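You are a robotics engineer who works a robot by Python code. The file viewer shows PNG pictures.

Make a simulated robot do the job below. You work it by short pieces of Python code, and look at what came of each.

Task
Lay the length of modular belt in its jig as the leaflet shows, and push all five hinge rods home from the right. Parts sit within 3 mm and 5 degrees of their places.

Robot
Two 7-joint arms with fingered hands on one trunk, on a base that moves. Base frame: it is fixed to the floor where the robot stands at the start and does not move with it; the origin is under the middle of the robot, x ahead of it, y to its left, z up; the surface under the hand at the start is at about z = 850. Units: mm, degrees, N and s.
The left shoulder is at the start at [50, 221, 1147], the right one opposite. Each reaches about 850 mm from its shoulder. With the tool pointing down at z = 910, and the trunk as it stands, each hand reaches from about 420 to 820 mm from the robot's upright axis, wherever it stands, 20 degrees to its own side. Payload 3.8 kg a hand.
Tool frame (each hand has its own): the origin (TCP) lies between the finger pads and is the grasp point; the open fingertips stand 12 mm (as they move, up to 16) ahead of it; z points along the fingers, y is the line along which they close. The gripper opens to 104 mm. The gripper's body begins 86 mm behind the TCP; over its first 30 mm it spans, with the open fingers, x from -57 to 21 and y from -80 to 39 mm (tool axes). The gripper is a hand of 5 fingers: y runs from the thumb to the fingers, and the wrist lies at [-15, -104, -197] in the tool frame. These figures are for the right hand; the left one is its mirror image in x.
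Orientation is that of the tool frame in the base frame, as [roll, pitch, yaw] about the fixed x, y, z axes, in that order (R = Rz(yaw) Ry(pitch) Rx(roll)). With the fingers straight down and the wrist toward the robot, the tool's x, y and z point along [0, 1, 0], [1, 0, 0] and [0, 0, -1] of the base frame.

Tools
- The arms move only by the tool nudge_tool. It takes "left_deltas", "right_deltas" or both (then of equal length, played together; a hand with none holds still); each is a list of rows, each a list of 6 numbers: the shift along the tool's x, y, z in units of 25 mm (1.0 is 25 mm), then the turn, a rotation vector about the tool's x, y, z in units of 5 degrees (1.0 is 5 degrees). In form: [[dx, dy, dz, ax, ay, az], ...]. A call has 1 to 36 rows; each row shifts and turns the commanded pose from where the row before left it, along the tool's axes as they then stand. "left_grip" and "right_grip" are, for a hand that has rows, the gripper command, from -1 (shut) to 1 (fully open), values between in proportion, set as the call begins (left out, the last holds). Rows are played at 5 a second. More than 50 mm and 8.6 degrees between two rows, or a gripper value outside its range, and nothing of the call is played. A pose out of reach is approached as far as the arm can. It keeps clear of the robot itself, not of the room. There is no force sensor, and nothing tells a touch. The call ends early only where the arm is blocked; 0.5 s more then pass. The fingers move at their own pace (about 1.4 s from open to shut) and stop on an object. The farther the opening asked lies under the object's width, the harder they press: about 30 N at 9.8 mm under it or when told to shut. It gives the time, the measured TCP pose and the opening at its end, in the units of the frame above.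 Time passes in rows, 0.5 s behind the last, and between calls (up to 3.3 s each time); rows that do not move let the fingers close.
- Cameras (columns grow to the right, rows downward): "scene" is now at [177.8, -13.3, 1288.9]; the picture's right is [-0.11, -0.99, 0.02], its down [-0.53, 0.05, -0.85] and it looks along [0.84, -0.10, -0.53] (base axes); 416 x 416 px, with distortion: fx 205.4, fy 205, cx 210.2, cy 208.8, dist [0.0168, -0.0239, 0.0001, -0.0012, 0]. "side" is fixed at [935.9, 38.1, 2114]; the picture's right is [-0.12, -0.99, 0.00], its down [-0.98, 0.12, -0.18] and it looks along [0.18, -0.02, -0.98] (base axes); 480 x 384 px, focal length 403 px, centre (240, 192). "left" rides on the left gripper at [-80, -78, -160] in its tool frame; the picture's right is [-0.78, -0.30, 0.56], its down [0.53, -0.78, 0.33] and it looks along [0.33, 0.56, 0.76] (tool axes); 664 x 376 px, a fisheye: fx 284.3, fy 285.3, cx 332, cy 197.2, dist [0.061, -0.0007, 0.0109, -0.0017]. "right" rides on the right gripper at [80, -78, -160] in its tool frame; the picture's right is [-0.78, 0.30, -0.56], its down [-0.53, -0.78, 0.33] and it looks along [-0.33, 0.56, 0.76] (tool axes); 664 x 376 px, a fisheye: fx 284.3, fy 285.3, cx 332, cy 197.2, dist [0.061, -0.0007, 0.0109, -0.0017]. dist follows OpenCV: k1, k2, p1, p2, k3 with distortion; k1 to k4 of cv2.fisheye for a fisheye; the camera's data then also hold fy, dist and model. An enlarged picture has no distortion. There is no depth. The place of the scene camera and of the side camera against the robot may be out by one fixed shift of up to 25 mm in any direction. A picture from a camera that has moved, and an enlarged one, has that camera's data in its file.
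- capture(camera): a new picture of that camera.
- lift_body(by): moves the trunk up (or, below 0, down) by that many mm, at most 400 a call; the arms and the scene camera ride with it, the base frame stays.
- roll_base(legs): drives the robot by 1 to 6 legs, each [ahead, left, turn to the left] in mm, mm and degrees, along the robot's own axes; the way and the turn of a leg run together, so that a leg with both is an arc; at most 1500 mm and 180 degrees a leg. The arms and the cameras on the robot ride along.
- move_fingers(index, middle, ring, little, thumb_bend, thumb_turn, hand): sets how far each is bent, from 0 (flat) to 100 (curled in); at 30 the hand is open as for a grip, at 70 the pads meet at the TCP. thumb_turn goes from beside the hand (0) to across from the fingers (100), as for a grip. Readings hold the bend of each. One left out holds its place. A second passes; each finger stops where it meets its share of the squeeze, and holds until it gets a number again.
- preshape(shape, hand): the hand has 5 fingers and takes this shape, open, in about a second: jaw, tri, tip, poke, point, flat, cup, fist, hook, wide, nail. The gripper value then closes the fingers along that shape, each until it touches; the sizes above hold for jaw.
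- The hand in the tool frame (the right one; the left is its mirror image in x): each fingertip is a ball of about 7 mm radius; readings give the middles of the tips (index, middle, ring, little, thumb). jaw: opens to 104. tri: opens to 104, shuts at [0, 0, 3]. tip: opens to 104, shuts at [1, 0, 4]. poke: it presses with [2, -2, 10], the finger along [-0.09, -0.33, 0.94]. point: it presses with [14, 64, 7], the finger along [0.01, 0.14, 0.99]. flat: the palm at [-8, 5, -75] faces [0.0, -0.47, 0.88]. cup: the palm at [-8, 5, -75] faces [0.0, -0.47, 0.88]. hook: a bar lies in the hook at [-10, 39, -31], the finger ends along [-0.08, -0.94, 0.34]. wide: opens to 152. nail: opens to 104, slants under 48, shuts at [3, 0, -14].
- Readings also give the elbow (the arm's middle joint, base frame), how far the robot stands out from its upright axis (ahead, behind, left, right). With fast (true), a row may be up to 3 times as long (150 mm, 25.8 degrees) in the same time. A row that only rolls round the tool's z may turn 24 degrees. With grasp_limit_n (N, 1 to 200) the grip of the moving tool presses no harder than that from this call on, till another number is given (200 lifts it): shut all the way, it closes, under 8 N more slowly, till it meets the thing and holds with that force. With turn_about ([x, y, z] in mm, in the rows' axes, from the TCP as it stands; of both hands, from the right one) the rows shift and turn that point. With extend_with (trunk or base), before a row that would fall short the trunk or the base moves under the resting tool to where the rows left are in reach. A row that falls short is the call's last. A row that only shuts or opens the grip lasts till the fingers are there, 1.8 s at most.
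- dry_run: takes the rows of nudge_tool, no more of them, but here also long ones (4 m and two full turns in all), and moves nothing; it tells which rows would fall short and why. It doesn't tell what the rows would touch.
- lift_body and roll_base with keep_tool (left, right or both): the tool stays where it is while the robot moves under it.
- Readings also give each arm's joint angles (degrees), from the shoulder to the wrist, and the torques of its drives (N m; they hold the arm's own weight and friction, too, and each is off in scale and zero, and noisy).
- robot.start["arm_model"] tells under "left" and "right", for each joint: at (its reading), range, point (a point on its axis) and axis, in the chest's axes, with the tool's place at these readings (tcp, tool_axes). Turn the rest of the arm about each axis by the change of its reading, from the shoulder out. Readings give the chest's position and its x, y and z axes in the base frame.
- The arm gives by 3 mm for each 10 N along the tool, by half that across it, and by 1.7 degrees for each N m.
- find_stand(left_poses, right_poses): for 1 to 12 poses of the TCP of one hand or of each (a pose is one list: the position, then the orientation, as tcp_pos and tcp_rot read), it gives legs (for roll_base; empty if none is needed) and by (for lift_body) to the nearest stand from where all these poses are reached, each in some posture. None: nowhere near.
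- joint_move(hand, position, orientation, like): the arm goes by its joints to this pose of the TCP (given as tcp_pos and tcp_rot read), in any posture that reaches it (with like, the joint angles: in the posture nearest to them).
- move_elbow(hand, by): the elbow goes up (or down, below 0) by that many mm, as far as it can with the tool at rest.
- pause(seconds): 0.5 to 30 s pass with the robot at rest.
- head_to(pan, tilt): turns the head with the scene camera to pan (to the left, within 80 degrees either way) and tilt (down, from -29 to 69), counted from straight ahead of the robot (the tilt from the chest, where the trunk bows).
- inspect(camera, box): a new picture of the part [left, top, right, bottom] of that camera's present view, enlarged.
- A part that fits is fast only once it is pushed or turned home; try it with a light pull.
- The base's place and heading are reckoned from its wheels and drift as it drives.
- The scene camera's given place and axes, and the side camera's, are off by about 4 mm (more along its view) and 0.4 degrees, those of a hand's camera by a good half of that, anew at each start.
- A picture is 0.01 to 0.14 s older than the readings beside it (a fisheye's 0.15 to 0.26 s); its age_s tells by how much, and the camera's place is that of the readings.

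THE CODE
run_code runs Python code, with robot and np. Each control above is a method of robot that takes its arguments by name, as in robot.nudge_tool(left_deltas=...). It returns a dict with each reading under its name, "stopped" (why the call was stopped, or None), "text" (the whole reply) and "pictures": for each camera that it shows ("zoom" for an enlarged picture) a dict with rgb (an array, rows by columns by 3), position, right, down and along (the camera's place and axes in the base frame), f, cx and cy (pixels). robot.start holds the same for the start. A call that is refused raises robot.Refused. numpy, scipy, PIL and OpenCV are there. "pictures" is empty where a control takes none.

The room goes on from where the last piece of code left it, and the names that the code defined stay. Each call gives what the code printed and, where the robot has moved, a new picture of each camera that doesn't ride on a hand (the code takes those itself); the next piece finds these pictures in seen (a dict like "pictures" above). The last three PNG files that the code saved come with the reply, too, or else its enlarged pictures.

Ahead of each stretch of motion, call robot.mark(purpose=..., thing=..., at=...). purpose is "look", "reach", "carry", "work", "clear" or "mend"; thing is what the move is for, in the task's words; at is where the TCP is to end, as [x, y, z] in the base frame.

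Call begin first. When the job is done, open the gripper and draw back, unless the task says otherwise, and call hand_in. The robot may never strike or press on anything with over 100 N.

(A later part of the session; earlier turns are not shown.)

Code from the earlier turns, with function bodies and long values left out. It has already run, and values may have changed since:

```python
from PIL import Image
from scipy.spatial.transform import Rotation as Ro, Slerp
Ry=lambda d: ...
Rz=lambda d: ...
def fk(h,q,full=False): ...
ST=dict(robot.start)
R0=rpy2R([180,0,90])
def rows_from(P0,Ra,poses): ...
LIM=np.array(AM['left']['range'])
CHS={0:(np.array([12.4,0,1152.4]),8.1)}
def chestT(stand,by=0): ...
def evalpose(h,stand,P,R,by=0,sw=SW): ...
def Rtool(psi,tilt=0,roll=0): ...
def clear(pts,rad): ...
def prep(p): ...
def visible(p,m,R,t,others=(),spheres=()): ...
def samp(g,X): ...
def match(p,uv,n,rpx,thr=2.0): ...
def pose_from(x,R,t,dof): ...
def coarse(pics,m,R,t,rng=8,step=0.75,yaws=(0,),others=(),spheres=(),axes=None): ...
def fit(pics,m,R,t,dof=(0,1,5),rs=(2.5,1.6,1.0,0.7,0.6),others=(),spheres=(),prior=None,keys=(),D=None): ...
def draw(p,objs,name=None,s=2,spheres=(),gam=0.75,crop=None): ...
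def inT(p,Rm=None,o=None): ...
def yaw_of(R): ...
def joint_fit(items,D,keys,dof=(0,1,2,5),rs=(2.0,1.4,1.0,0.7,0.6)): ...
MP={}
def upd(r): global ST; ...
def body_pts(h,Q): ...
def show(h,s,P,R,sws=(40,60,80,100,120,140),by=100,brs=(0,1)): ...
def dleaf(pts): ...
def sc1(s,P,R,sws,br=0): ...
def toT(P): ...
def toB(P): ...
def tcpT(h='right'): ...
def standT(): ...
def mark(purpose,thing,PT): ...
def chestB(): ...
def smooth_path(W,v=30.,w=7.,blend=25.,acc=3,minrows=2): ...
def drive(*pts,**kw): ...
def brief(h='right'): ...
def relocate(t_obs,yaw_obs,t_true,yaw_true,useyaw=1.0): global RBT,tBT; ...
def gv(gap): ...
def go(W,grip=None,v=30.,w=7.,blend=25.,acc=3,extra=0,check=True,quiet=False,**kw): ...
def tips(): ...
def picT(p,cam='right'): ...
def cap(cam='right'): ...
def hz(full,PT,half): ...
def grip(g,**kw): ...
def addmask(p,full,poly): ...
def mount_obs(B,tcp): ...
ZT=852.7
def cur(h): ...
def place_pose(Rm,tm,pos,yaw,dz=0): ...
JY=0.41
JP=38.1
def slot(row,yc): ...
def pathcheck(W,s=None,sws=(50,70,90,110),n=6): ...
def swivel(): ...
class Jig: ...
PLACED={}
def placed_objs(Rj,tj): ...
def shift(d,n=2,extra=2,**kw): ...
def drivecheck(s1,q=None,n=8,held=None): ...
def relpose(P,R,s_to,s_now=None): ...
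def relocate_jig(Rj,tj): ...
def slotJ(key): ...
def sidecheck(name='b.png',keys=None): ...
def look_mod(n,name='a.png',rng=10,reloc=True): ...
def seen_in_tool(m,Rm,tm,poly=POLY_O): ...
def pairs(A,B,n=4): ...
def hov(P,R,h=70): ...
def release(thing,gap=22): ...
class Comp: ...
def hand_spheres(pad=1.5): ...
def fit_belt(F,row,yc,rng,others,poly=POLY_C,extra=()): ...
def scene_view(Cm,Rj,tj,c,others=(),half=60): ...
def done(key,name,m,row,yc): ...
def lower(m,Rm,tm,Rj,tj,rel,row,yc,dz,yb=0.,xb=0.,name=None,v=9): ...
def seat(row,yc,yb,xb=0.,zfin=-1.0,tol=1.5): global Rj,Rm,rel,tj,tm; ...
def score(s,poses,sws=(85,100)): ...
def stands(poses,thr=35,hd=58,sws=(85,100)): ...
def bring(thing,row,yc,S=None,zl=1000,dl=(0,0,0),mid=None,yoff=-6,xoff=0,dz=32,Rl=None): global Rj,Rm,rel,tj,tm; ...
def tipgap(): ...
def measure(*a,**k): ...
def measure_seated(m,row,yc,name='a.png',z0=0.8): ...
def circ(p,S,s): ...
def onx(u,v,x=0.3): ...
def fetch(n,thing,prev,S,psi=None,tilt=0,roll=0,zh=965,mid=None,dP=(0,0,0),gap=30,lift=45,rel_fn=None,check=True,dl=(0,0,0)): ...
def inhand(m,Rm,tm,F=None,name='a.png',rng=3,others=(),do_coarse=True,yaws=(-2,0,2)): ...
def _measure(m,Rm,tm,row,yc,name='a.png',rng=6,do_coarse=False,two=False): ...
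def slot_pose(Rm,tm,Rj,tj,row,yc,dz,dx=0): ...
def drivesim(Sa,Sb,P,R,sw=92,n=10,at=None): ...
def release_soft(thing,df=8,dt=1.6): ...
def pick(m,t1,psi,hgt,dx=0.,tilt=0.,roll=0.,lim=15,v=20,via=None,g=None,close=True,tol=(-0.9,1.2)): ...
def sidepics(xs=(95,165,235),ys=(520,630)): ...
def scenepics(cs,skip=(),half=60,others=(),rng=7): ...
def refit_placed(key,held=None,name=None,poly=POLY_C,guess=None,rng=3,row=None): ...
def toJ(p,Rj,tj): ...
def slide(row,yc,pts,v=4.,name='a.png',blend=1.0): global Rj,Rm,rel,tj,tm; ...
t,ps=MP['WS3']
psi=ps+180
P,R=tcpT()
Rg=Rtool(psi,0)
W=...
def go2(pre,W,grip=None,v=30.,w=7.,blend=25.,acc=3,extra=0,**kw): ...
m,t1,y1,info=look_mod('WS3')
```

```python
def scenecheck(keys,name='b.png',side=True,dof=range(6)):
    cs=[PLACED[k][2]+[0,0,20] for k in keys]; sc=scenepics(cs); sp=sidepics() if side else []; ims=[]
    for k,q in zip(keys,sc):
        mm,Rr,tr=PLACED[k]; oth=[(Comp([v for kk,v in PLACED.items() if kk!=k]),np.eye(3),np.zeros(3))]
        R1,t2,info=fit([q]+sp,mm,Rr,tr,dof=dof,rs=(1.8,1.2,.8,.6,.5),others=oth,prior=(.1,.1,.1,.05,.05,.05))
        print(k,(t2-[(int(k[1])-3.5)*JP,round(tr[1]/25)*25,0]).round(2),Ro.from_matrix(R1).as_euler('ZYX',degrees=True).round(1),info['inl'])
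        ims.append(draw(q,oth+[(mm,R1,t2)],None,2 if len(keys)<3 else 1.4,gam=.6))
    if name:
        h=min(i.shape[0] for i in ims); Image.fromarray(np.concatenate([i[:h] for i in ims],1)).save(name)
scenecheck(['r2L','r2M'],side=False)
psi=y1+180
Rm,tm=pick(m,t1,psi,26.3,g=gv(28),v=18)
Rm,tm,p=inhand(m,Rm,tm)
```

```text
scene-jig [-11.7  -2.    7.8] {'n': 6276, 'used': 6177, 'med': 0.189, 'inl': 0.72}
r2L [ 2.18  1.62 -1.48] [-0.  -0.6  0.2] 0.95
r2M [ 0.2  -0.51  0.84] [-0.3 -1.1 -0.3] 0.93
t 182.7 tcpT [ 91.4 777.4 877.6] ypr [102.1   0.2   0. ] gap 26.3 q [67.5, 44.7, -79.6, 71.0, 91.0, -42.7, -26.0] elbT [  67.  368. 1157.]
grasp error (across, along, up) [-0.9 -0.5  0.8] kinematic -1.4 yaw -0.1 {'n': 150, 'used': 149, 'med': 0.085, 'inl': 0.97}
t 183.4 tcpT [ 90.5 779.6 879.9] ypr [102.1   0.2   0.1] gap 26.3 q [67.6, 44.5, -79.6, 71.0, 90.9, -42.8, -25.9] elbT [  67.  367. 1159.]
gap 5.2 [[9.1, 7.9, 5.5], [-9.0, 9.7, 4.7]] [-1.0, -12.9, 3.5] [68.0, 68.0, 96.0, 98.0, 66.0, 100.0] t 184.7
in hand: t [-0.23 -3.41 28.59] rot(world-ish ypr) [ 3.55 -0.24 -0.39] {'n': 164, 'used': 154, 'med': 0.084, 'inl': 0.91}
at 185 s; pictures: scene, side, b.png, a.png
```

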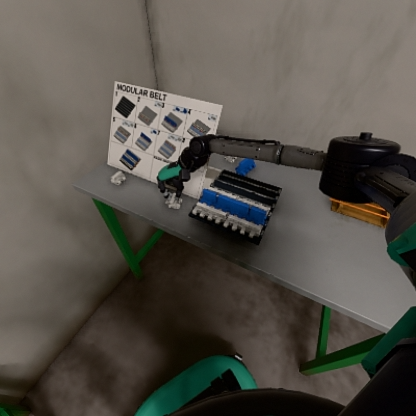

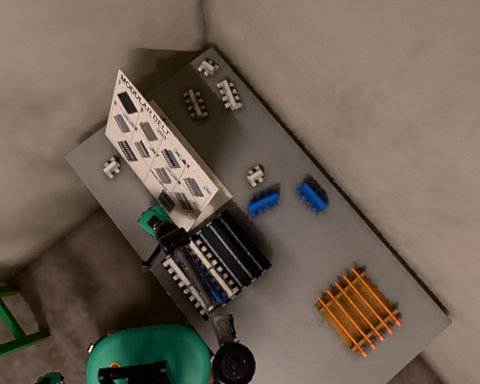

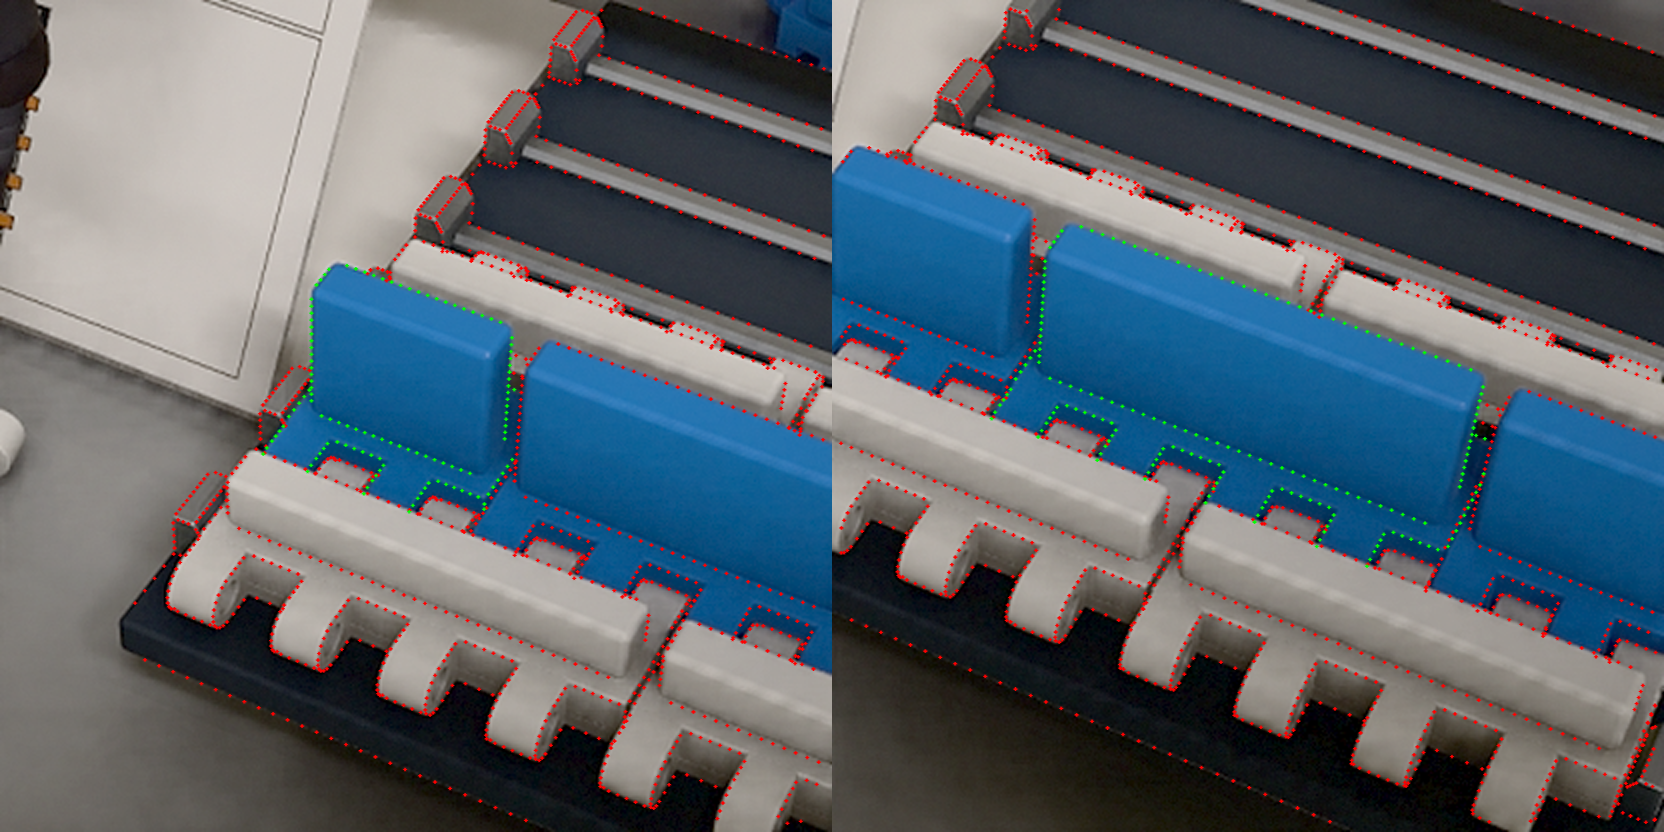

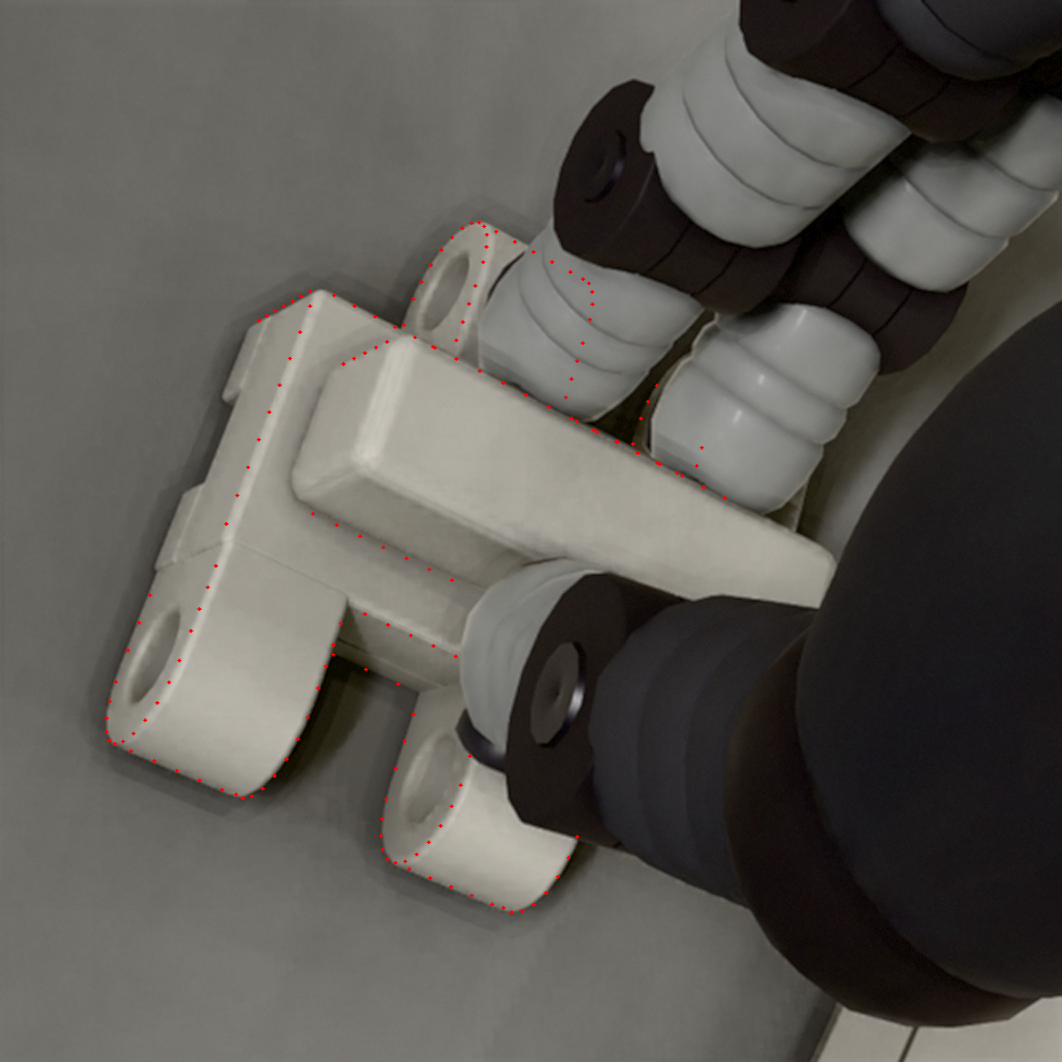

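```python
RH=[R0.T@Ry(1.2)]; Rm=R0.T@Rz(2.5)@Ry(1.2); tm=np.array([0.,-2.8,28.])
P,R=tcpT(); Pp,Rp=place_pose(Rm,tm,slot(4,75-1.5)+[1,0,0],JY,26)
W=[(P+[-3,0,45],R),(np.array([74,742,980.]),Rtool(82,0)),(np.array([100,668,997.]),Rtool(35,0)),(np.array([172,646,995.]),Rtool(2,-1)),(Pp+[0,-1,20],Rp),(Pp,Rp)]
pathcheck(W[2:],sws=(80,95),n=2)
mark('carry','short white module for row 4',place_pose(Rm,tm,slot(4,75),JY)[0])
go(W,v=35,w=8,blend=18,extra=3)
Rm,tm,Rj,tj,rel=measure(m,Rm,tm,4,75,rng=6,do_coarse=True,two=True)
```

```text
[136. 657. 996.] sw80 jm 26 lf 82 | sw95 jm 33 lf 82 wall 443 [  93.   64. -100.  111.   48.  -80.   93.]
[172. 646. 995.] sw80 jm 19 lf 63 | sw95 jm 27 lf 63 wall 416 [ 92.  62. -99. 104.  50. -88. 103.]
[179. 647. 983.] sw80 jm 20 lf 53 | sw95 jm 28 lf 53 wall 409 [ 90.  60. -98. 101.  49. -87. 104.]
[186. 649. 970.] sw80 jm 21 lf 45 | sw95 jm 28 lf 45 wall 403 [ 88.  59. -98.  98.  48. -87. 105.]
[186. 649. 960.] sw80 jm 21 lf 41 | sw95 jm 29 lf 41 wall 403 [ 86.  59. -97.  98.  47. -86. 106.]
[186. 650. 950.] sw80 jm 22 lf 38 | sw95 jm 29 lf 38 wall 403 [ 84.  58. -97.  97.  46. -86. 106.]
t 189.1 tcpT [185.5 652.  947.7] ypr [-1.8 -1.1  0.2] gap 5.0 q [73.8, 57.3, -82.6, 96.2, 41.3, -89.2, 101.6] elbT [  85.  314. 1194.]
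in hand: t [-1.09 -2.71 27.23] rot(world-ish ypr) [ 5.32  1.94 -1.51] {'n': 157, 'used': 146, 'med': 0.12, 'inl': 0.89}
  two views: moved [-0.04  0.01  0.23] 0.7 {'n': 267, 'used': 264, 'med': 0.132, 'inl': 0.86}
jig [0.23 2.   0.35] [ 0.35  0.18 -0.3 ] {'n': 2869, 'used': 2476, 'med': 0.136, 'inl': 0.66} 
  module-slot [-0.02 -2.44 24.76] ypr [ 3.23  0.93 -1.5 ]
at 189 s; pictures: scene, side, a.png
```

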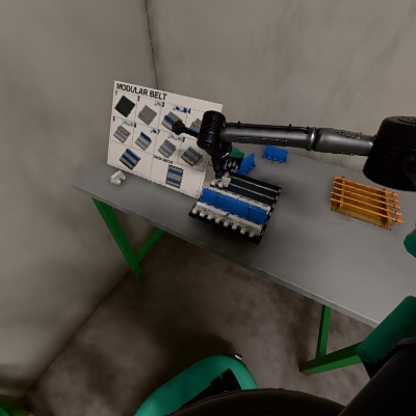

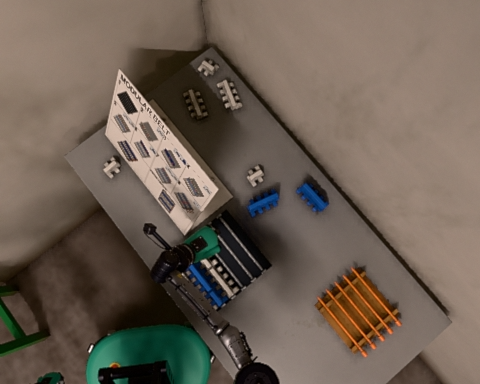

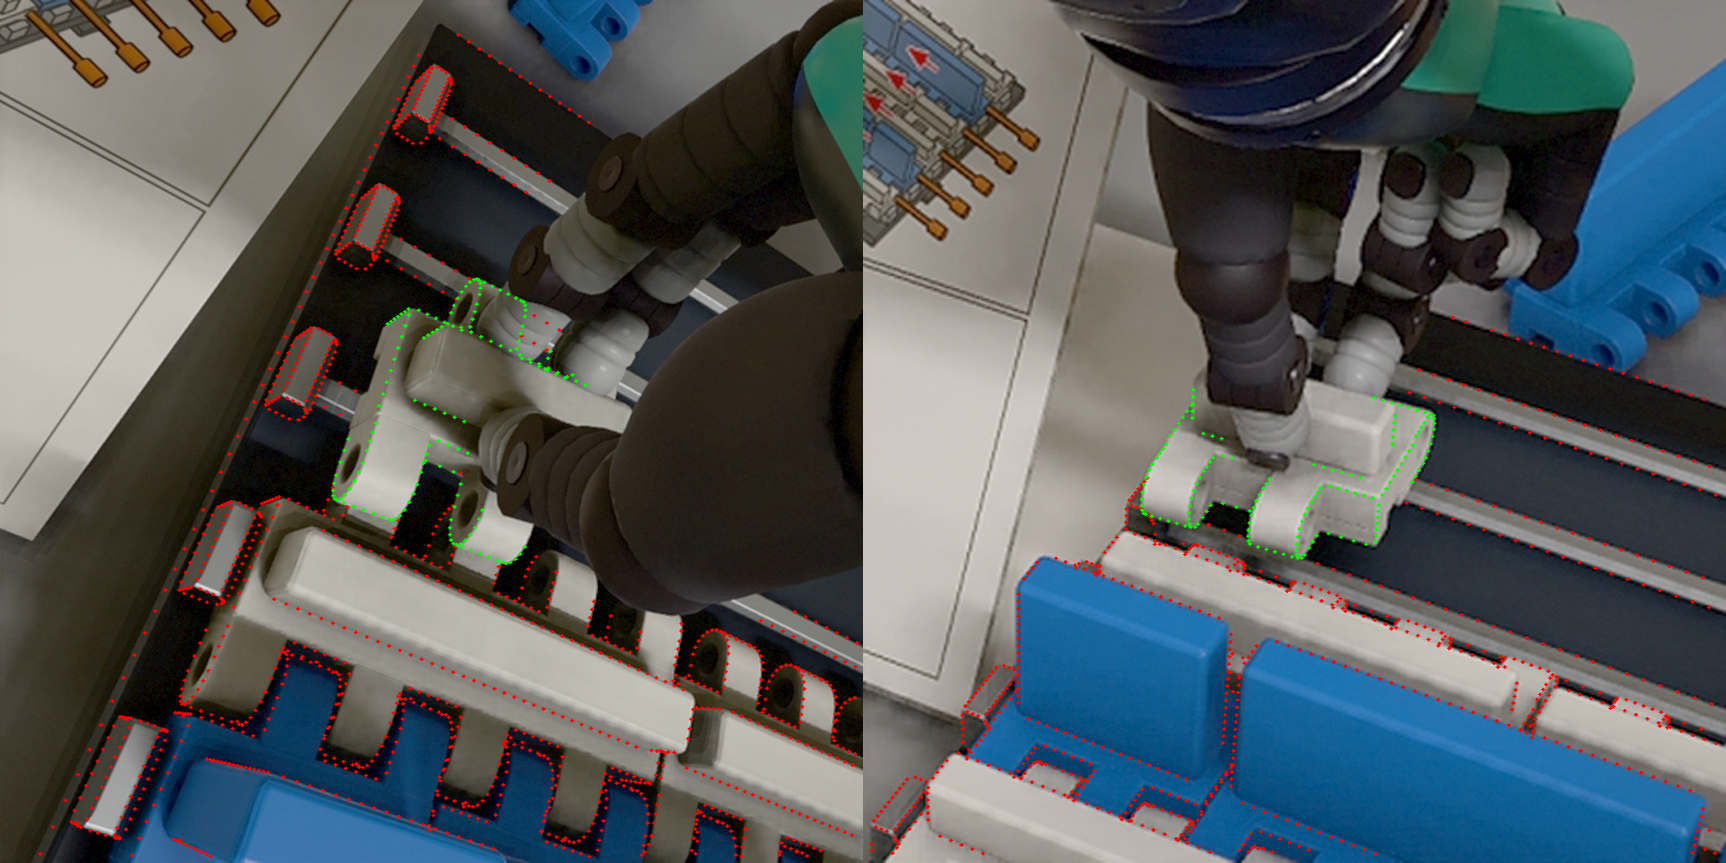

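```python
RH=RH[-1:]
ok=seat(4,75,0.7,zfin=-0.6); print(ok)
```

```text
t 190.4 tcpT [185.5 652.5 939.3] ypr [-5.1 -2.1  1.8] gap 5.0 q [72.6, 56.3, -82.7, 95.5, 39.6, -89.7, 106.1] elbT [  83.  316. 1189.]
in hand: t [-0.99 -2.89 26.91] rot(world-ish ypr) [ 5.33  1.94 -1.41] {'n': 157, 'used': 150, 'med': 0.129, 'inl': 0.89}
  two views: moved [ 0.02 -0.04  0.04] 0.72 {'n': 269, 'used': 264, 'med': 0.121, 'inl': 0.87}
jig [0.3  0.85 0.27] [ 0.44  0.13 -0.09] {'n': 2694, 'used': 2332, 'med': 0.121, 'inl': 0.67} 
  module-slot [ 0.47  0.16 16.26] ypr [-0.01 -0.48 -0.02]
t 192.5 tcpT [185.1 651.7 924.2] ypr [-5.1 -1.6  1.6] gap 5.0 q [71.1, 55.6, -83.0, 94.1, 39.0, -88.3, 106.5] elbT [  80.  315. 1182.]
in hand: t [-1.05 -2.37 27.37] rot(world-ish ypr) [ 5.54  1.45 -1.29] {'n': 130, 'used': 121, 'med': 0.121, 'inl': 0.82}
  two views: moved [-0.46  0.16  0.72] 0.72 {'n': 167, 'used': 164, 'med': 0.121, 'inl': 0.88}
jig [0.37 0.24 0.91] [ 0.43  0.14 -0.13] {'n': 2583, 'used': 2219, 'med': 0.137, 'inl': 0.67} 
  module-slot [-0.16 -0.02  0.78] ypr [-0.06  0.14  0.03]
True
at 193 s; pictures: scene, side, b.png, a.png
```

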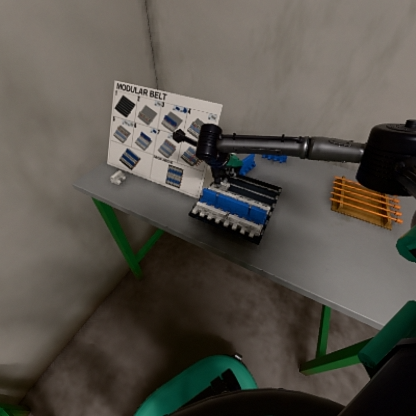

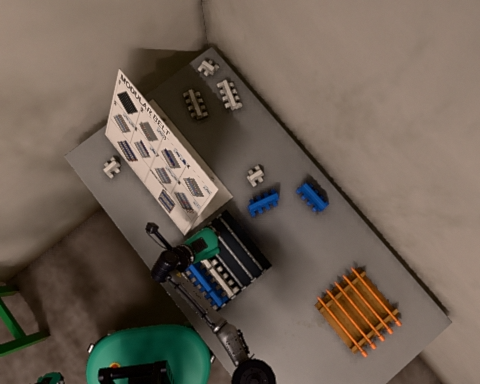

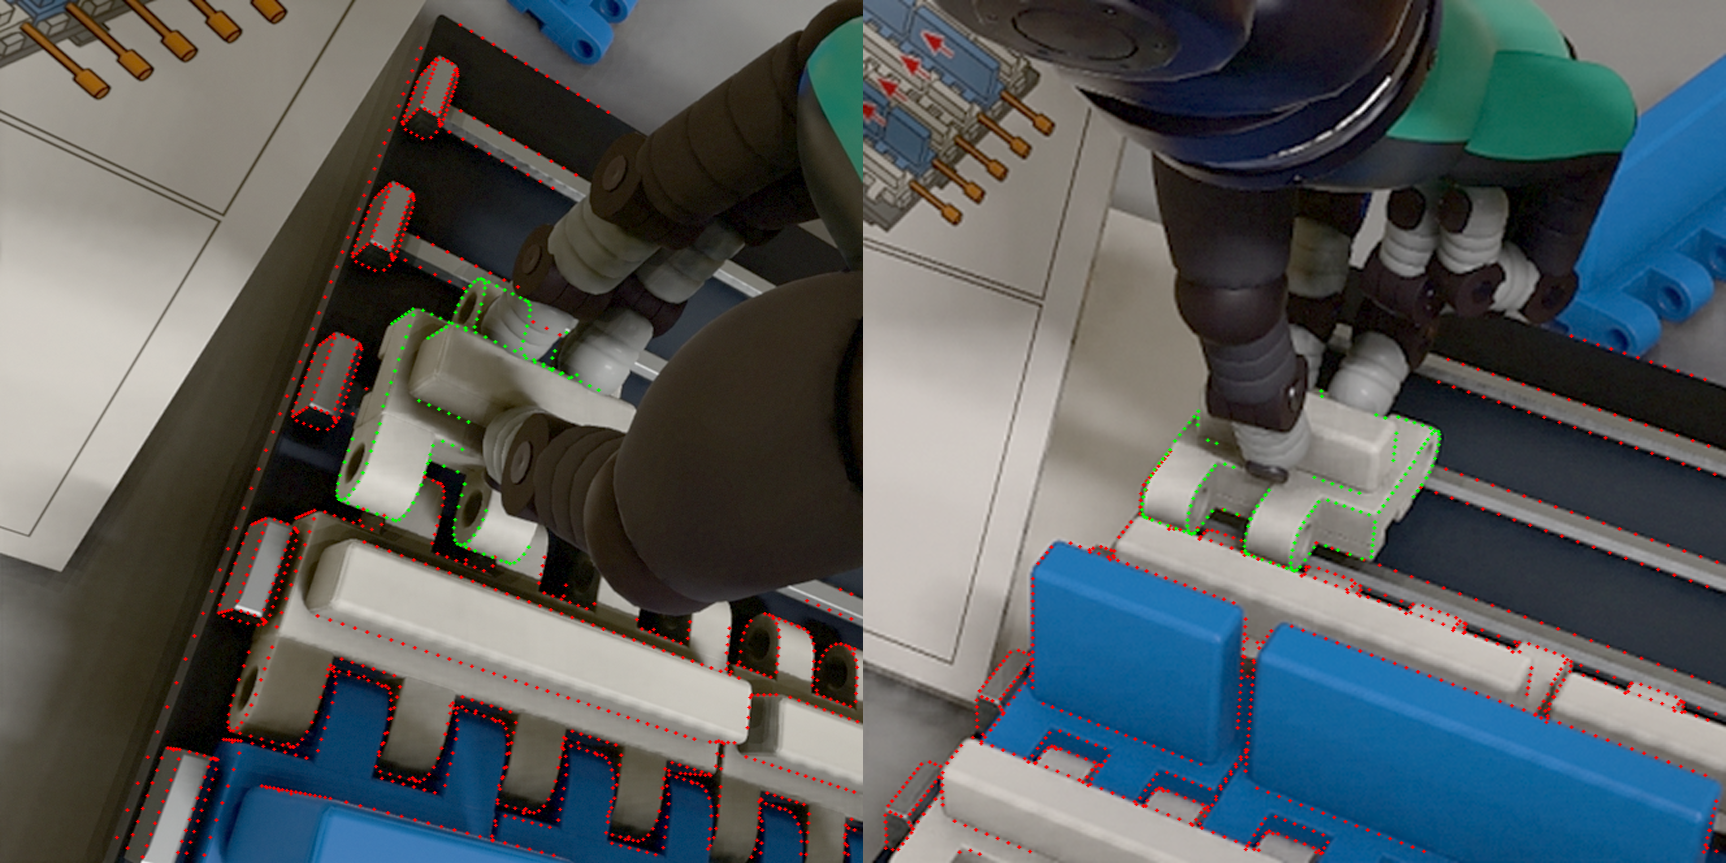

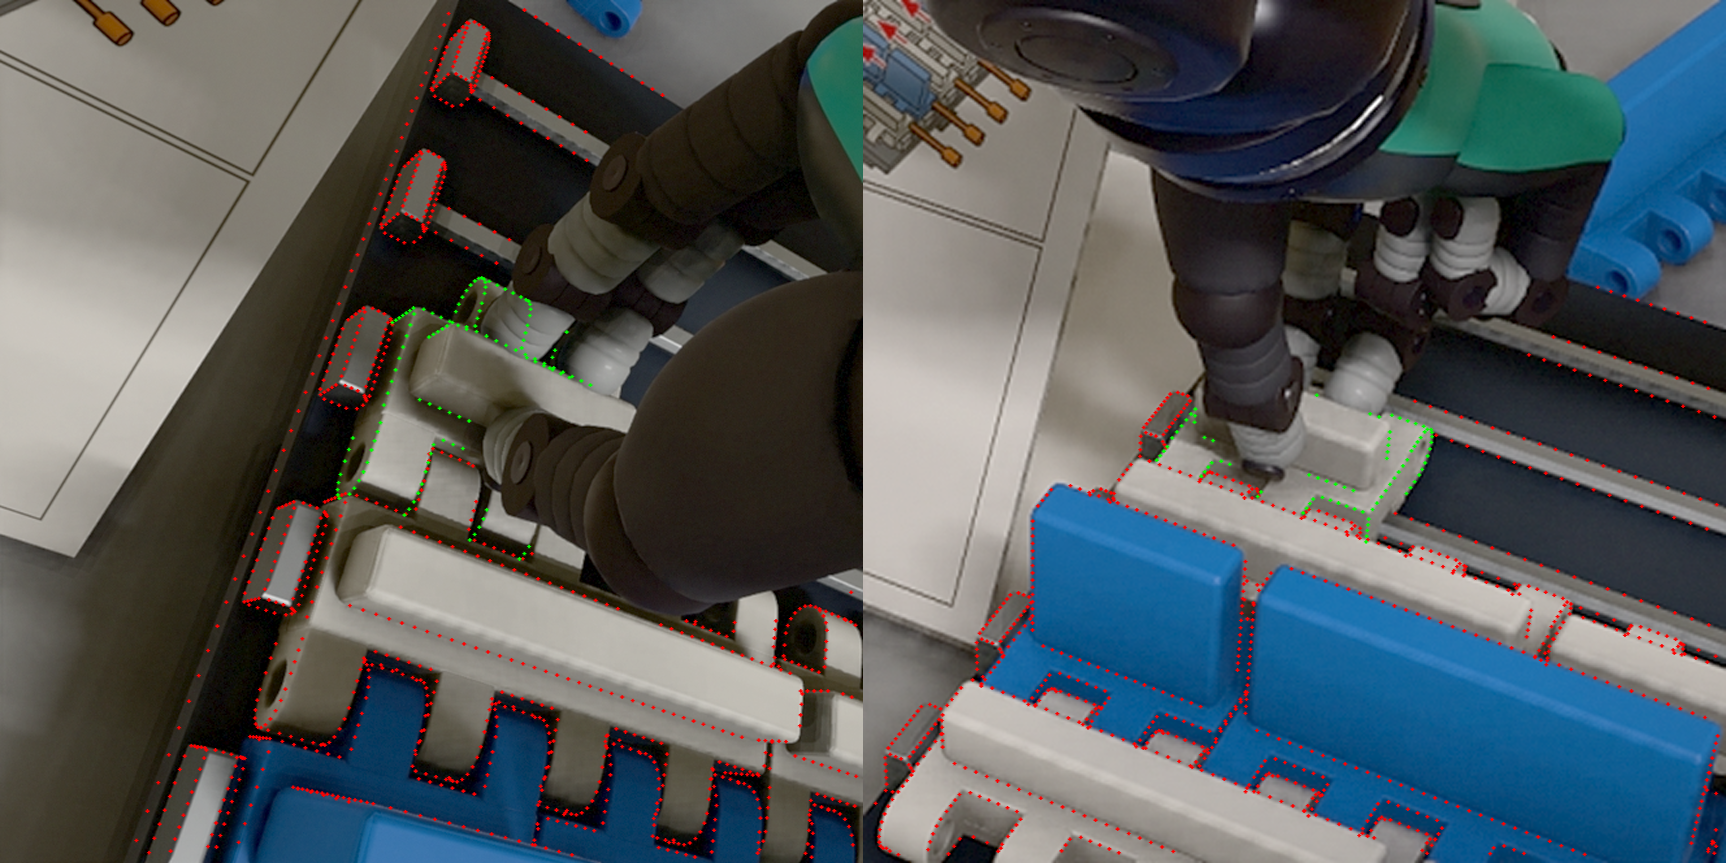

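```python
done('r4L','WS3',m,4,75)
print(LIM)
def best_sw(S,P,R,sws=np.arange(60,141,10.),by=100):
    e=evalpose('right',S,np.array(P,float),R,by,sws)
    if e is None: return -99,None,None
    k=e['br']==0; sc=np.minimum(np.minimum(e['jm'][k]*2.5,e['dl'][k]),np.minimum(e['dw'][k]+10,(e['Q'][k][:,3]-20)*1.5)); i=sc.argmax()
    return sc[i],sws[i],(e['Q'][k][i].round(0),round(e['dl'][k][i]),round(e['dw'][k][i]))
for n,psis in (('WL4',(-18,162)),('WL3',(-18,162)),('WS2',(14.5,194.5))):
    t=MP[n][0]
    for psi in psis:
        res=[]
        for x in (-200,):
            for y in range(560,861,50):
                for hd in (45,58,70):
                    sc,sw,inf=best_sw((x,y,hd),[t[0],t[1],879],Rtool(psi)); res.append((round(sc),x,y,hd,sw,inf))
        res.sort(key=lambda a:-a[0]); print(n,psi)
        for r in res[:4]: print('   ',r)
```

```text
[[ -66.  170.]
 [ -23.  147.]
 [-147.  147.]
 [   2.  144.]
 [-164.  164.]
 [-115.  115.]
 [-172.  172.]]
WL4 -18
    (40, -200, 810, 70, np.float64(110.0), (array([  88.,   79., -115.,   81.,   53.,  -66.,  108.]), 40, 52))
    (38, -200, 760, 70, np.float64(110.0), (array([  86.,   70., -112.,   73.,   56.,  -67.,  107.]), 38, 52))
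    (37, -200, 860, 70, np.float64(110.0), (array([ 105.,   88., -132.,   88.,   50.,  -65.,  107.]), 38, 52))
    (36, -200, 710, 70, np.float64(120.0), (array([  93.,   58., -126.,   61.,   67.,  -63.,  107.]), 36, 52))
WL4 162
    (-99, -200, 560, 45, None, None)
    (-99, -200, 560, 58, None, None)
    (-99, -200, 560, 70, None, None)
    (-99, -200, 610, 45, None, None)
WL3 -18
    (-24, -200, 760, 70, np.float64(90.0), (array([ 55.,  67., -71.,  89.,  42., -88., 115.]), -24, 87))
    (-25, -200, 810, 70, np.float64(90.0), (array([ 35.,  75., -53.,  98.,  39., -87., 115.]), -25, 87))
    (-27, -200, 710, 70, np.float64(90.0), (array([ 65.,  58., -80.,  77.,  44., -87., 113.]), -27, 87))
    (-29, -200, 860, 70, np.float64(90.0), (array([ -4.,  78., -15., 105.,  37., -86., 114.]), -29, 87))
WL3 162
    (40, -200, 860, 70, np.float64(120.0), (array([  88.,   73., -122.,   54.,  145.,  -81., -128.]), 40, 55))
    (25, -200, 810, 70, np.float64(120.0), (array([  83.,   64., -117.,   44.,  147.,  -83., -127.]), 25, 55))
    (19, -200, 860, 58, np.float64(130.0), (array([  87.,   47., -130.,   36.,  156.,  -86., -132.]), 21, 55))
    (-1, -200, 760, 70, np.float64(130.0), (array([  80.,   48., -124.,   22.,  159.,  -89., -130.]), -1, 55))
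WS2 14.5
    (44, -200, 810, 70, np.float64(120.0), (array([  96.,   65., -129.,   67.,   63.,  -43.,   82.]), 47, 40))
    (41, -200, 860, 70, np.float64(110.0), (array([  86.,   77., -112.,   76.,   53.,  -46.,   80.]), 41, 40))
    (39, -200, 860, 58, np.float64(120.0), (array([  93.,   53., -126.,   63.,   65.,  -41.,   78.]), 39, 40))
    (36, -200, 760, 70, np.float64(120.0), (array([  90.,   55., -123.,   54.,   69.,  -43.,   77.]), 36, 40))
WS2 194.5
    (-99, -200, 560, 45, None, None)
    (-99, -200, 560, 58, None, None)
    (-99, -200, 560, 70, None, None)
    (-99, -200, 610, 45, None, None)
at 193 s; pictures: none, as the robot has not moved
```

```python
print(CHS.keys(), ST.get('right_elbow'), swivel())
SWF=np.arange(30,160,1.)
def ikq3(S,P,R,q3):
    e=evalpose('right',S,np.array(P,float),R,100,SWF)
    if e is None: return None
    k=np.where((e['br']==0))[0]; i=k[np.abs(e['Q'][k,2]-q3).argmin()]
    return dict(q=e['Q'][i],sw=e['sw'][i],jm=e['jm'][i],dl=e['dl'][i],dw=e['dw'][i],E=e['E'][i],ds=e['ds'][i])
def pq(S,W,q3,n=3,first=True):
    L=[(np.array(W[0][0],float),W[0][1])] if first else []
    for (Pa,Ra),(Pb,Rb) in zip(W[:-1],W[1:]):
        sl=Slerp([0,1],Ro.from_matrix([Ra,Rb]))
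        for f in np.linspace(0,1,n+1)[1:]: L.append((np.array(Pa)*(1-f)+np.array(Pb)*f,sl(f).as_matrix()))
    for P_,R_ in L:
        e=ikq3(S,P_,R_,q3)
        print('  ',P_.round(0),'%4.0f'%yaw_of(R_@R0.T),'out of reach' if e is None else '%s sw %.0f jm %.0f leaf %.0f wall %.0f E %s'%(e['q'].round(0),e['sw'],e['jm'],e['dl'],e['dw'],e['E'].round(0)))
t=MP['WL4'][0]
for S in ((-200,760,70),(-200,760,58),(-200,810,58),(-200,860,58),(-200,810,70)):
    for q3 in (-83,-115,-130):
        print(S,q3); pq(S,[([t[0],t[1],1020],Rtool(-18)),([t[0],t[1],879],Rtool(-18))],q3,n=2)
```

```text
dict_keys([0, 200, 100]) [685.7, 42.3, 1182.3] 88.0
(-200, 760, 70) -83
   [ 535.  980. 1020.]  -18 [ 83.  79. -85.  82.  52. -88.  94.] sw 90 jm 27 leaf 53 wall 52 E [ 310.  693. 1241.]
   [535. 980. 950.]  -18 [ 74.  76. -84.  79.  50. -80.  99.] sw 95 jm 35 leaf 35 wall 52 E [ 309.  702. 1224.]
   [535. 980. 879.]  -18 [ 65.  71. -84.  73.  48. -72. 103.] sw 99 jm 43 leaf 10 wall 52 E [ 305.  720. 1199.]
(-200, 760, 70) -115
   [ 535.  980. 1020.]  -18 [ 110.   78. -117.   82.   58.  -84.   97.] sw 98 jm 30 leaf 77 wall 52 E [ 310.  696. 1266.]
   [535. 980. 950.]  -18 [  98.   75. -115.   79.   57.  -75.  102.] sw 104 jm 32 leaf 48 wall 52 E [ 310.  710. 1250.]
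   [535. 980. 879.]  -18 [  87.   70. -114.   73.   57.  -67.  107.] sw 111 jm 33 leaf 39 wall 52 E [ 308.  734. 1229.]
(-200, 760, 70) -130
   [ 535.  980. 1020.]  -18 [ 120.   76. -130.   82.   61.  -81.   98.] sw 102 jm 17 leaf 77 wall 52 E [ 309.  699. 1279.]
   [535. 980. 950.]  -18 [ 110.   73. -131.   79.   61.  -72.  104.] sw 110 jm 16 leaf 49 wall 52 E [ 310.  717. 1267.]
   [535. 980. 879.]  -18 [  98.   68. -129.   73.   62.  -64.  109.] sw 118 jm 18 leaf 40 wall 52 E [ 308.  744. 1245.]
(-200, 760, 58) -83
   [ 535.  980. 1020.]  -18 [ 84.  57. -82.  69.  48. -88.  89.] sw 86 jm 27 leaf 38 wall 52 E [ 292.  700. 1228.]
   [535. 980. 950.]  -18 [ 77.  54. -83.  65.  47. -81.  93.] sw 89 jm 34 leaf 12 wall 52 E [ 288.  707. 1203.]
   [535. 980. 879.]  -18 [ 70.  50. -83.  58.  45. -73.  96.] sw 91 jm 42 leaf -16 wall 52 E [ 278.  724. 1175.]
(-200, 760, 58) -115
   [ 535.  980. 1020.]  -18 [ 104.   55. -114.   69.   64.  -79.   95.] sw 105 jm 33 leaf 77 wall 52 E [ 291.  706. 1278.]
   [535. 980. 950.]  -18 [  96.   53. -115.   65.   63.  -72.   99.] sw 109 jm 32 leaf 45 wall 52 E [ 290.  720. 1251.]
   [535. 980. 879.]  -18 [  87.   48. -115.   58.   62.  -65.  102.] sw 113 jm 32 leaf 27 wall 52 E [ 283.  741. 1218.]
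(-200, 760, 58) -130
   [ 535.  980. 1020.]  -18 [ 113.   51. -131.   69.   73.  -74.   97.] sw 116 jm 16 leaf 77 wall 52 E [ 286.  716. 1304.]
   [535. 980. 950.]  -18 [ 104.   49. -131.   65.   71.  -67.  102.] sw 120 jm 16 leaf 46 wall 52 E [ 286.  732. 1275.]
   [535. 980. 879.]  -18 [  94.   45. -129.   58.   71.  -61.  104.] sw 124 jm 18 leaf 29 wall 52 E [ 281.  754. 1238.]
(-200, 810, 58) -83
   [ 535.  980. 1020.]  -18 [ 84.  67. -84.  79.  50. -87.  90.] sw 88 jm 28 leaf 43 wall 52 E [ 294.  699. 1234.]
   [535. 980. 950.]  -18 [ 75.  64. -83.  76.  47. -80.  95.] sw 91 jm 35 leaf 19 wall 52 E [ 292.  707. 1210.]
   [535. 980. 879.]  -18 [ 67.  60. -82.  69.  44. -73.  98.] sw 93 jm 42 leaf -9 wall 52 E [ 286.  722. 1182.]
(-200, 810, 58) -115
   [ 535.  980. 1020.]  -18 [ 106.   65. -115.   79.   61.  -80.   95.] sw 102 jm 32 leaf 77 wall 52 E [ 294.  705. 1276.]
   [535. 980. 950.]  -18 [  97.   63. -114.   76.   58.  -73.  100.] sw 106 jm 33 leaf 46 wall 52 E [ 295.  718. 1252.]
   [535. 980. 879.]  -18 [  88.   58. -114.   69.   57.  -66.  104.] sw 111 jm 33 leaf 32 wall 52 E [ 293.  739. 1225.]
(-200, 810, 58) -130
   [ 535.  980. 1020.]  -18 [ 117.   62. -130.   79.   66.  -76.   97.] sw 110 jm 17 leaf 77 wall 52 E [ 291.  712. 1299.]
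   [535. 980. 950.]  -18 [ 107.   60. -130.   76.   65.  -69.  103.] sw 115 jm 17 leaf 47 wall 52 E [ 294.  728. 1276.]
   [535. 980. 879.]  -18 [  97.   55. -130.   69.   64.  -61.  107.] sw 121 jm 17 leaf 34 wall 52 E [ 292.  753. 1247.]
(-200, 860, 58) -83
   [ 535.  980. 1020.]  -18 [ 82.  76. -83.  87.  50. -86.  90.] sw 89 jm 29 leaf 47 wall 52 E [ 288.  702. 1238.]
   [535. 980. 950.]  -18 [ 72.  74. -82.  84.  48. -78.  95.] sw 93 jm 37 leaf 27 wall 52 E [ 288.  711. 1218.]
   [535. 980. 879.]  -18 [ 65.  69. -84.  78.  45. -71.  99.] sw 97 jm 44 leaf 4 wall 52 E [ 287.  727. 1195.]
(-200, 860, 58) -115
   [ 535.  980. 1020.]  -18 [ 108.   75. -114.   87.   57.  -81.   93.] sw 98 jm 33 leaf 77 wall 52 E [ 288.  706. 1268.]
   [535. 980. 950.]  -18 [  99.   72. -115.   84.   55.  -73.   99.] sw 104 jm 32 leaf 45 wall 52 E [ 291.  719. 1252.]
   [535. 980. 879.]  -18 [  89.   68. -115.   78.   53.  -65.  105.] sw 110 jm 32 leaf 33 wall 52 E [ 293.  742. 1230.]
(-200, 860, 58) -130
   [ 535.  980. 1020.]  -18 [ 121.   73. -131.   87.   61.  -78.   95.] sw 104 jm 16 leaf 77 wall 52 E [ 288.  710. 1287.]
   [535. 980. 950.]  -18 [ 110.   70. -130.   84.   59.  -70.  102.] sw 110 jm 17 leaf 46 wall 52 E [ 292.  727. 1270.]
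   [535. 980. 879.]  -18 [  98.   65. -129.   78.   58.  -62.  107.] sw 117 jm 18 leaf 35 wall 52 E [ 295.  753. 1248.]
(-200, 810, 70) -83
   [ 535.  980. 1020.]  -18 [ 90.  88. -93.  90.  53. -86.  94.] sw 92 jm 29 leaf 60 wall 52 E [ 303.  696. 1250.]
   [535. 980. 950.]  -18 [ 71.  85. -85.  87.  51. -77. 100.] sw 98 jm 38 leaf 47 wall 52 E [ 305.  707. 1236.]
   [535. 980. 879.]  -18 [ 61.  80. -83.  81.  49. -70. 105.] sw 103 jm 45 leaf 26 wall 52 E [ 306.  727. 1215.]
(-200, 810, 70) -115
   [ 535.  980. 1020.]  -18 [ 111.   88. -115.   90.   53.  -85.   94.] sw 93 jm 30 leaf 63 wall 52 E [ 304.  697. 1253.]
   [535. 980. 950.]  -18 [  98.   85. -113.   87.   53.  -76.  101.] sw 101 jm 34 leaf 47 wall 52 E [ 306.  710. 1246.]
   [535. 980. 879.]  -18 [  88.   79. -115.   81.   53.  -66.  108.] sw 110 jm 32 leaf 40 wall 52 E [ 309.  736. 1234.]
(-200, 810, 70) -130
   [ 535.  980. 1020.]  -18 [ 127.   87. -131.   90.   54.  -85.   94.] sw 94 jm 16 leaf 67 wall 52 E [ 304.  697. 1256.]
   [535. 980. 950.]  -18 [ 111.   84. -128.   87.   54.  -75.  102.] sw 103 jm 19 leaf 48 wall 52 E [ 306.  712. 1252.]
   [535. 980. 879.]  -18 [ 100.   78. -130.   81.   56.  -64.  109.] sw 114 jm 17 leaf 41 wall 52 E [ 310.  743. 1245.]
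at 193 s; pictures: none, as the robot has not moved
```

```python
for S in ((-330,480,70),(-370,450,70),(-330,430,70),(-290,520,70),(-300,440,70),(-370,520,70)):
    print(S)
    for row,yc in ((4,0),(4,-75),(6,75),(5,-50)):
        e=ikq3(S,slot(row,yc)+[0,0,28],Rtool(0),-112); print('   ',row,yc,None if e is None else (e['q'].round(0),e['sw'],round(e['jm']),round(e['dl']),round(e['ds'])))
print([k for k in ST if 'chest' in k or 'out' in k], {k:ST[k] for k in ST if 'chest' in k or 'out' in k})
```

```text
(-330, 480, 70)
    4 0 (array([-32.,  26.,  28., 140.,   3., -97.,  65.]), np.float64(40.0), 4, 103, 138)
    4 -75 (array([-45.,  13.,  41., 146.,   8., -87.,  56.]), np.float64(44.0), -2, 165, 86)
    6 75 (array([-22.,  59.,  16., 120.,  23., -92.,  86.]), np.float64(67.0), 23, 27, 234)
    5 -50 (array([-37.,  21.,  41., 138.,  10., -89.,  56.]), np.float64(43.0), 6, 124, 121)
(-370, 450, 70)
    4 0 (array([-27.,  37.,  26., 131.,  10., -97.,  71.]), np.float64(48.0), 13, 103, 187)
    4 -75 (array([-37.,  22.,  40., 138.,   9., -90.,  57.]), np.float64(43.0), 6, 165, 125)
    6 75 (array([ 108.,   89., -127.,  109.,   44.,  -74.,  104.]), np.float64(101.0), 20, 27, 281)
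    5 -50 (array([-31.,  30.,  38., 129.,  12., -90.,  58.]), np.float64(45.0), 15, 124, 161)
(-330, 430, 70)
    4 0 (array([ -26.,   44.,   17.,  135.,   11., -101.,   82.]), np.float64(53.0), 9, 103, 159)
    4 -75 (array([-36.,  20.,  33., 143.,   3., -94.,  60.]), np.float64(39.0), 1, 165, 115)
    6 75 (array([  90.,   85., -110.,  113.,   44.,  -79.,  110.]), np.float64(100.0), 31, 27, 255)
    5 -50 (array([-30.,  29.,  32., 134.,   7., -95.,  63.]), np.float64(43.0), 10, 124, 155)
(-290, 520, 70)
    4 0 (array([-41.,  12.,  30., 150.,  -3., -93.,  59.]), np.float64(34.0), -6, 103, 75)
    4 -75 None
    6 75 (array([-26.,  39.,  24., 131.,  10., -97.,  73.]), np.float64(49.0), 13, 27, 185)
    5 -50 (array([-49.,  12.,  44., 147.,  10., -84.,  56.]), np.float64(47.0), -3, 124, 79)
(-300, 440, 70)
    4 0 (array([ -28.,   40.,   16.,  140.,    6., -104.,   82.]), np.float64(49.0), 4, 103, 130)
    4 -75 (array([-39.,  14.,  30., 148.,  -2., -94.,  59.]), np.float64(35.0), -4, 165, 85)
    6 75 (array([  86.,   86., -107.,  119.,   42.,  -83.,  114.]), np.float64(99.0), 25, 27, 226)
    5 -50 (array([-33.,  24.,  31., 140.,   4., -96.,  63.]), np.float64(40.0), 4, 124, 132)
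(-370, 520, 70)
    4 0 (array([-35.,  22.,  39., 137.,   9., -91.,  57.]), np.float64(42.0), 7, 103, 125)
    4 -75 (array([-51.,  16.,  51., 140.,  18., -79.,  54.]), np.float64(54.0), 4, 165, 100)
    6 75 (array([-24.,  47.,  28., 117.,  18., -89.,  69.]), np.float64(55.0), 26, 27, 221)
    5 -50 (array([-42.,  22.,  50., 133.,  18., -83.,  52.]), np.float64(50.0), 11, 124, 132)
['stands out', 'chest position', 'chest axes', "left joints allow a turn about the tool's z of", "right joints allow a turn about the tool's z of"] {'stands out': [573.0, 388.0, 425.0, 515.0], 'chest position': [477.7, 490.2, 1249.1], 'chest axes': [[0.9986, -0.0145, -0.05], [0.0145, 0.9999, 0.0], [0.05, -0.0007, 0.9987]], "left joints allow a turn about the tool's z of": [20.0, -40.0], "right joints allow a turn about the tool's z of": [100.0, -180.0]}
at 193 s; pictures: none, as the robot has not moved
```

```python
SF=(-200,765,70.); t,ps=MP['WL4']
Pf,Rf=np.array([t[0]-3,t[1]-10,1020.]),Rtool(ps)
Ph,Rh=relpose(Pf,Rf,SF); P,R=tcpT(); print(Ph,yaw_of(Rh@R0.T))
W=[(P,R),(P+[0,0,45],R),(np.array([235,590,1000.]),Rtool(-10)),(Ph,Rh)]
pq(standT(),W,-83,n=3)
def drivesim3(Sa,Sb,P,R,q3,at=None,n=10):
    q=ikq3(at or Sb,P,R,q3)['q']; pts,rad,E,W=body_pts('right',q[None]); Pq,Rq=fk('right',q)
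    ex=[Pq+Rq@np.array(v,float) for v in ((0,0,0),(0,45,-25),(-35,30,-35),(0,-30,-30),(45,0,15),(-45,0,15))]
    pts=np.r_[pts[0],ex]; rad=np.r_[rad,18,18,20,16,28,28]; out=[]
    for f in np.linspace(0,1,n+1):
        cp,cr=chestT(np.array(Sa)+(np.array(Sb)-np.array(Sa))*f,100); a,b,c=clear(pts@cr.T+cp,rad); out.append((round(a),round(b)))
    print(q.round(0),out)
drivesim3(standT(),SF,Pf,Rf,-115); drivesim3(standT(),SF,Pf,Rf,-83)
print(toT(ST['chest position']),chestT(standT(),100)[0])
print(robot.roll_base.__doc__)
```

```text
[ 357.99  434.86 1020.  ] -29.752670791143434
   [185. 651. 924.]   -5 [ 71.  56. -84.  94.  39. -88. 107.] sw 88 jm 27 leaf 34 wall 405 E [  86.  319. 1186.]
   [185. 651. 939.]   -5 [ 71.  57. -82.  96.  40. -90. 106.] sw 87 jm 25 leaf 37 wall 405 E [  87.  317. 1190.]
   [185. 651. 954.]   -5 [ 73.  57. -82.  97.  41. -91. 106.] sw 87 jm 24 leaf 41 wall 405 E [  88.  315. 1196.]
   [185. 651. 969.]   -5 [ 75.  58. -83.  97.  42. -92. 105.] sw 87 jm 23 leaf 45 wall 405 E [  89.  314. 1203.]
   [201. 631. 979.]   -7 [ 77.  61. -83.  98.  44. -92. 104.] sw 88 jm 23 leaf 57 wall 387 E [  92.  298. 1212.]
   [218. 610. 990.]   -8 [ 78.  65. -82.  98.  46. -92. 102.] sw 88 jm 23 leaf 73 wall 370 E [  93.  282. 1218.]
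   [ 235.  590. 1000.]  -10 [ 79.  68. -82.  98.  47. -92.  99.] sw 88 jm 23 leaf 91 wall 352 E [  93.  267. 1223.]
   [ 276.  538. 1007.]  -17 [ 79.  74. -82.  96.  49. -91.  98.] sw 89 jm 24 leaf 82 wall 311 E [  89.  236. 1231.]
   [ 317.  487. 1013.]  -23 [ 81.  79. -83.  92.  51. -89.  97.] sw 90 jm 26 leaf 102 wall 271 E [  85.  213. 1238.]
   [ 358.  435. 1020.]  -30 [ 80.  82. -82.  86.  52. -88.  94.] sw 90 jm 27 leaf 151 wall 230 E [  80.  199. 1242.]
[ 109.   81. -115.   86.   56.  -85.   96.] [(151, 210), (111, 191), (84, 172), (53, 153), (28, 135), (29, 117), (35, 99), (42, 82), (52, 65), (63, 48), (74, 32)]
[ 80.  82. -82.  86.  52. -88.  94.] [(151, 210), (111, 191), (84, 172), (52, 153), (27, 135), (29, 117), (35, 99), (43, 82), (52, 65), (63, 48), (55, 32)]
[-410.9   369.79 1249.1 ] [-407.67  370.87 1254.5 ]
None
at 193 s; pictures: none, as the robot has not moved
```

```python
Pf=np.array([t[0]-8,t[1]-12,1035.]); Ph,Rh=relpose(Pf,Rf,SF)
release('short white module'); mark('reach','long white module for row 4',[t[0],t[1],880])
go([(P+[0,0,45],R),(np.array([235,590,1005.]),Rtool(-10)),(Ph,Rh)],grip=gv(28),v=38,w=7.5)
e0=ikq3(standT(),Ph,Rh,ST['right_joint angles'][2]); e1=ikq3(standT(),Ph,Rh,-116); print(e0['E'],e1['E'],swivel())
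sidecheck()
```

```text
gap 22.0 [[9.3, 17.4, 3.8], [-8.9, 18.6, 4.5]] [0.4, -18.8, 2.7] [61.0, 62.0, 96.0, 97.0, 61.0, 100.0] t 194.0
t 197.1 tcpT [ 350.8  432.6 1034.4] ypr [-29.9   0.4   0.1] gap 26.7 q [77.2, 81.9, -74.9, 86.8, 51.3, -90.8, 92.3] elbT [  75.  193. 1238.]
[  79.06  194.23 1242.07] [  79.5   195.38 1262.12] 88.0
r1L dx -0.44 dy -0.19 yaw -0.07 0.74
r1R dx -0.35 dy -0.65 yaw -0.03 0.76
r2L dx -0.41 dy 0.49 yaw 0.32 0.66
r2M dx -0.41 dy -0.20 yaw 0.19 0.7
r2R dx -0.47 dy 0.24 yaw 0.04 0.66
r3R dx 0.24 dy 0.22 yaw -0.02 0.68
r3L dx 0.31 dy 0.98 yaw 0.02 0.62
r4L dx -0.19 dy 0.30 yaw -0.20 0.7
at 197 s; pictures: scene, side, b.png
```

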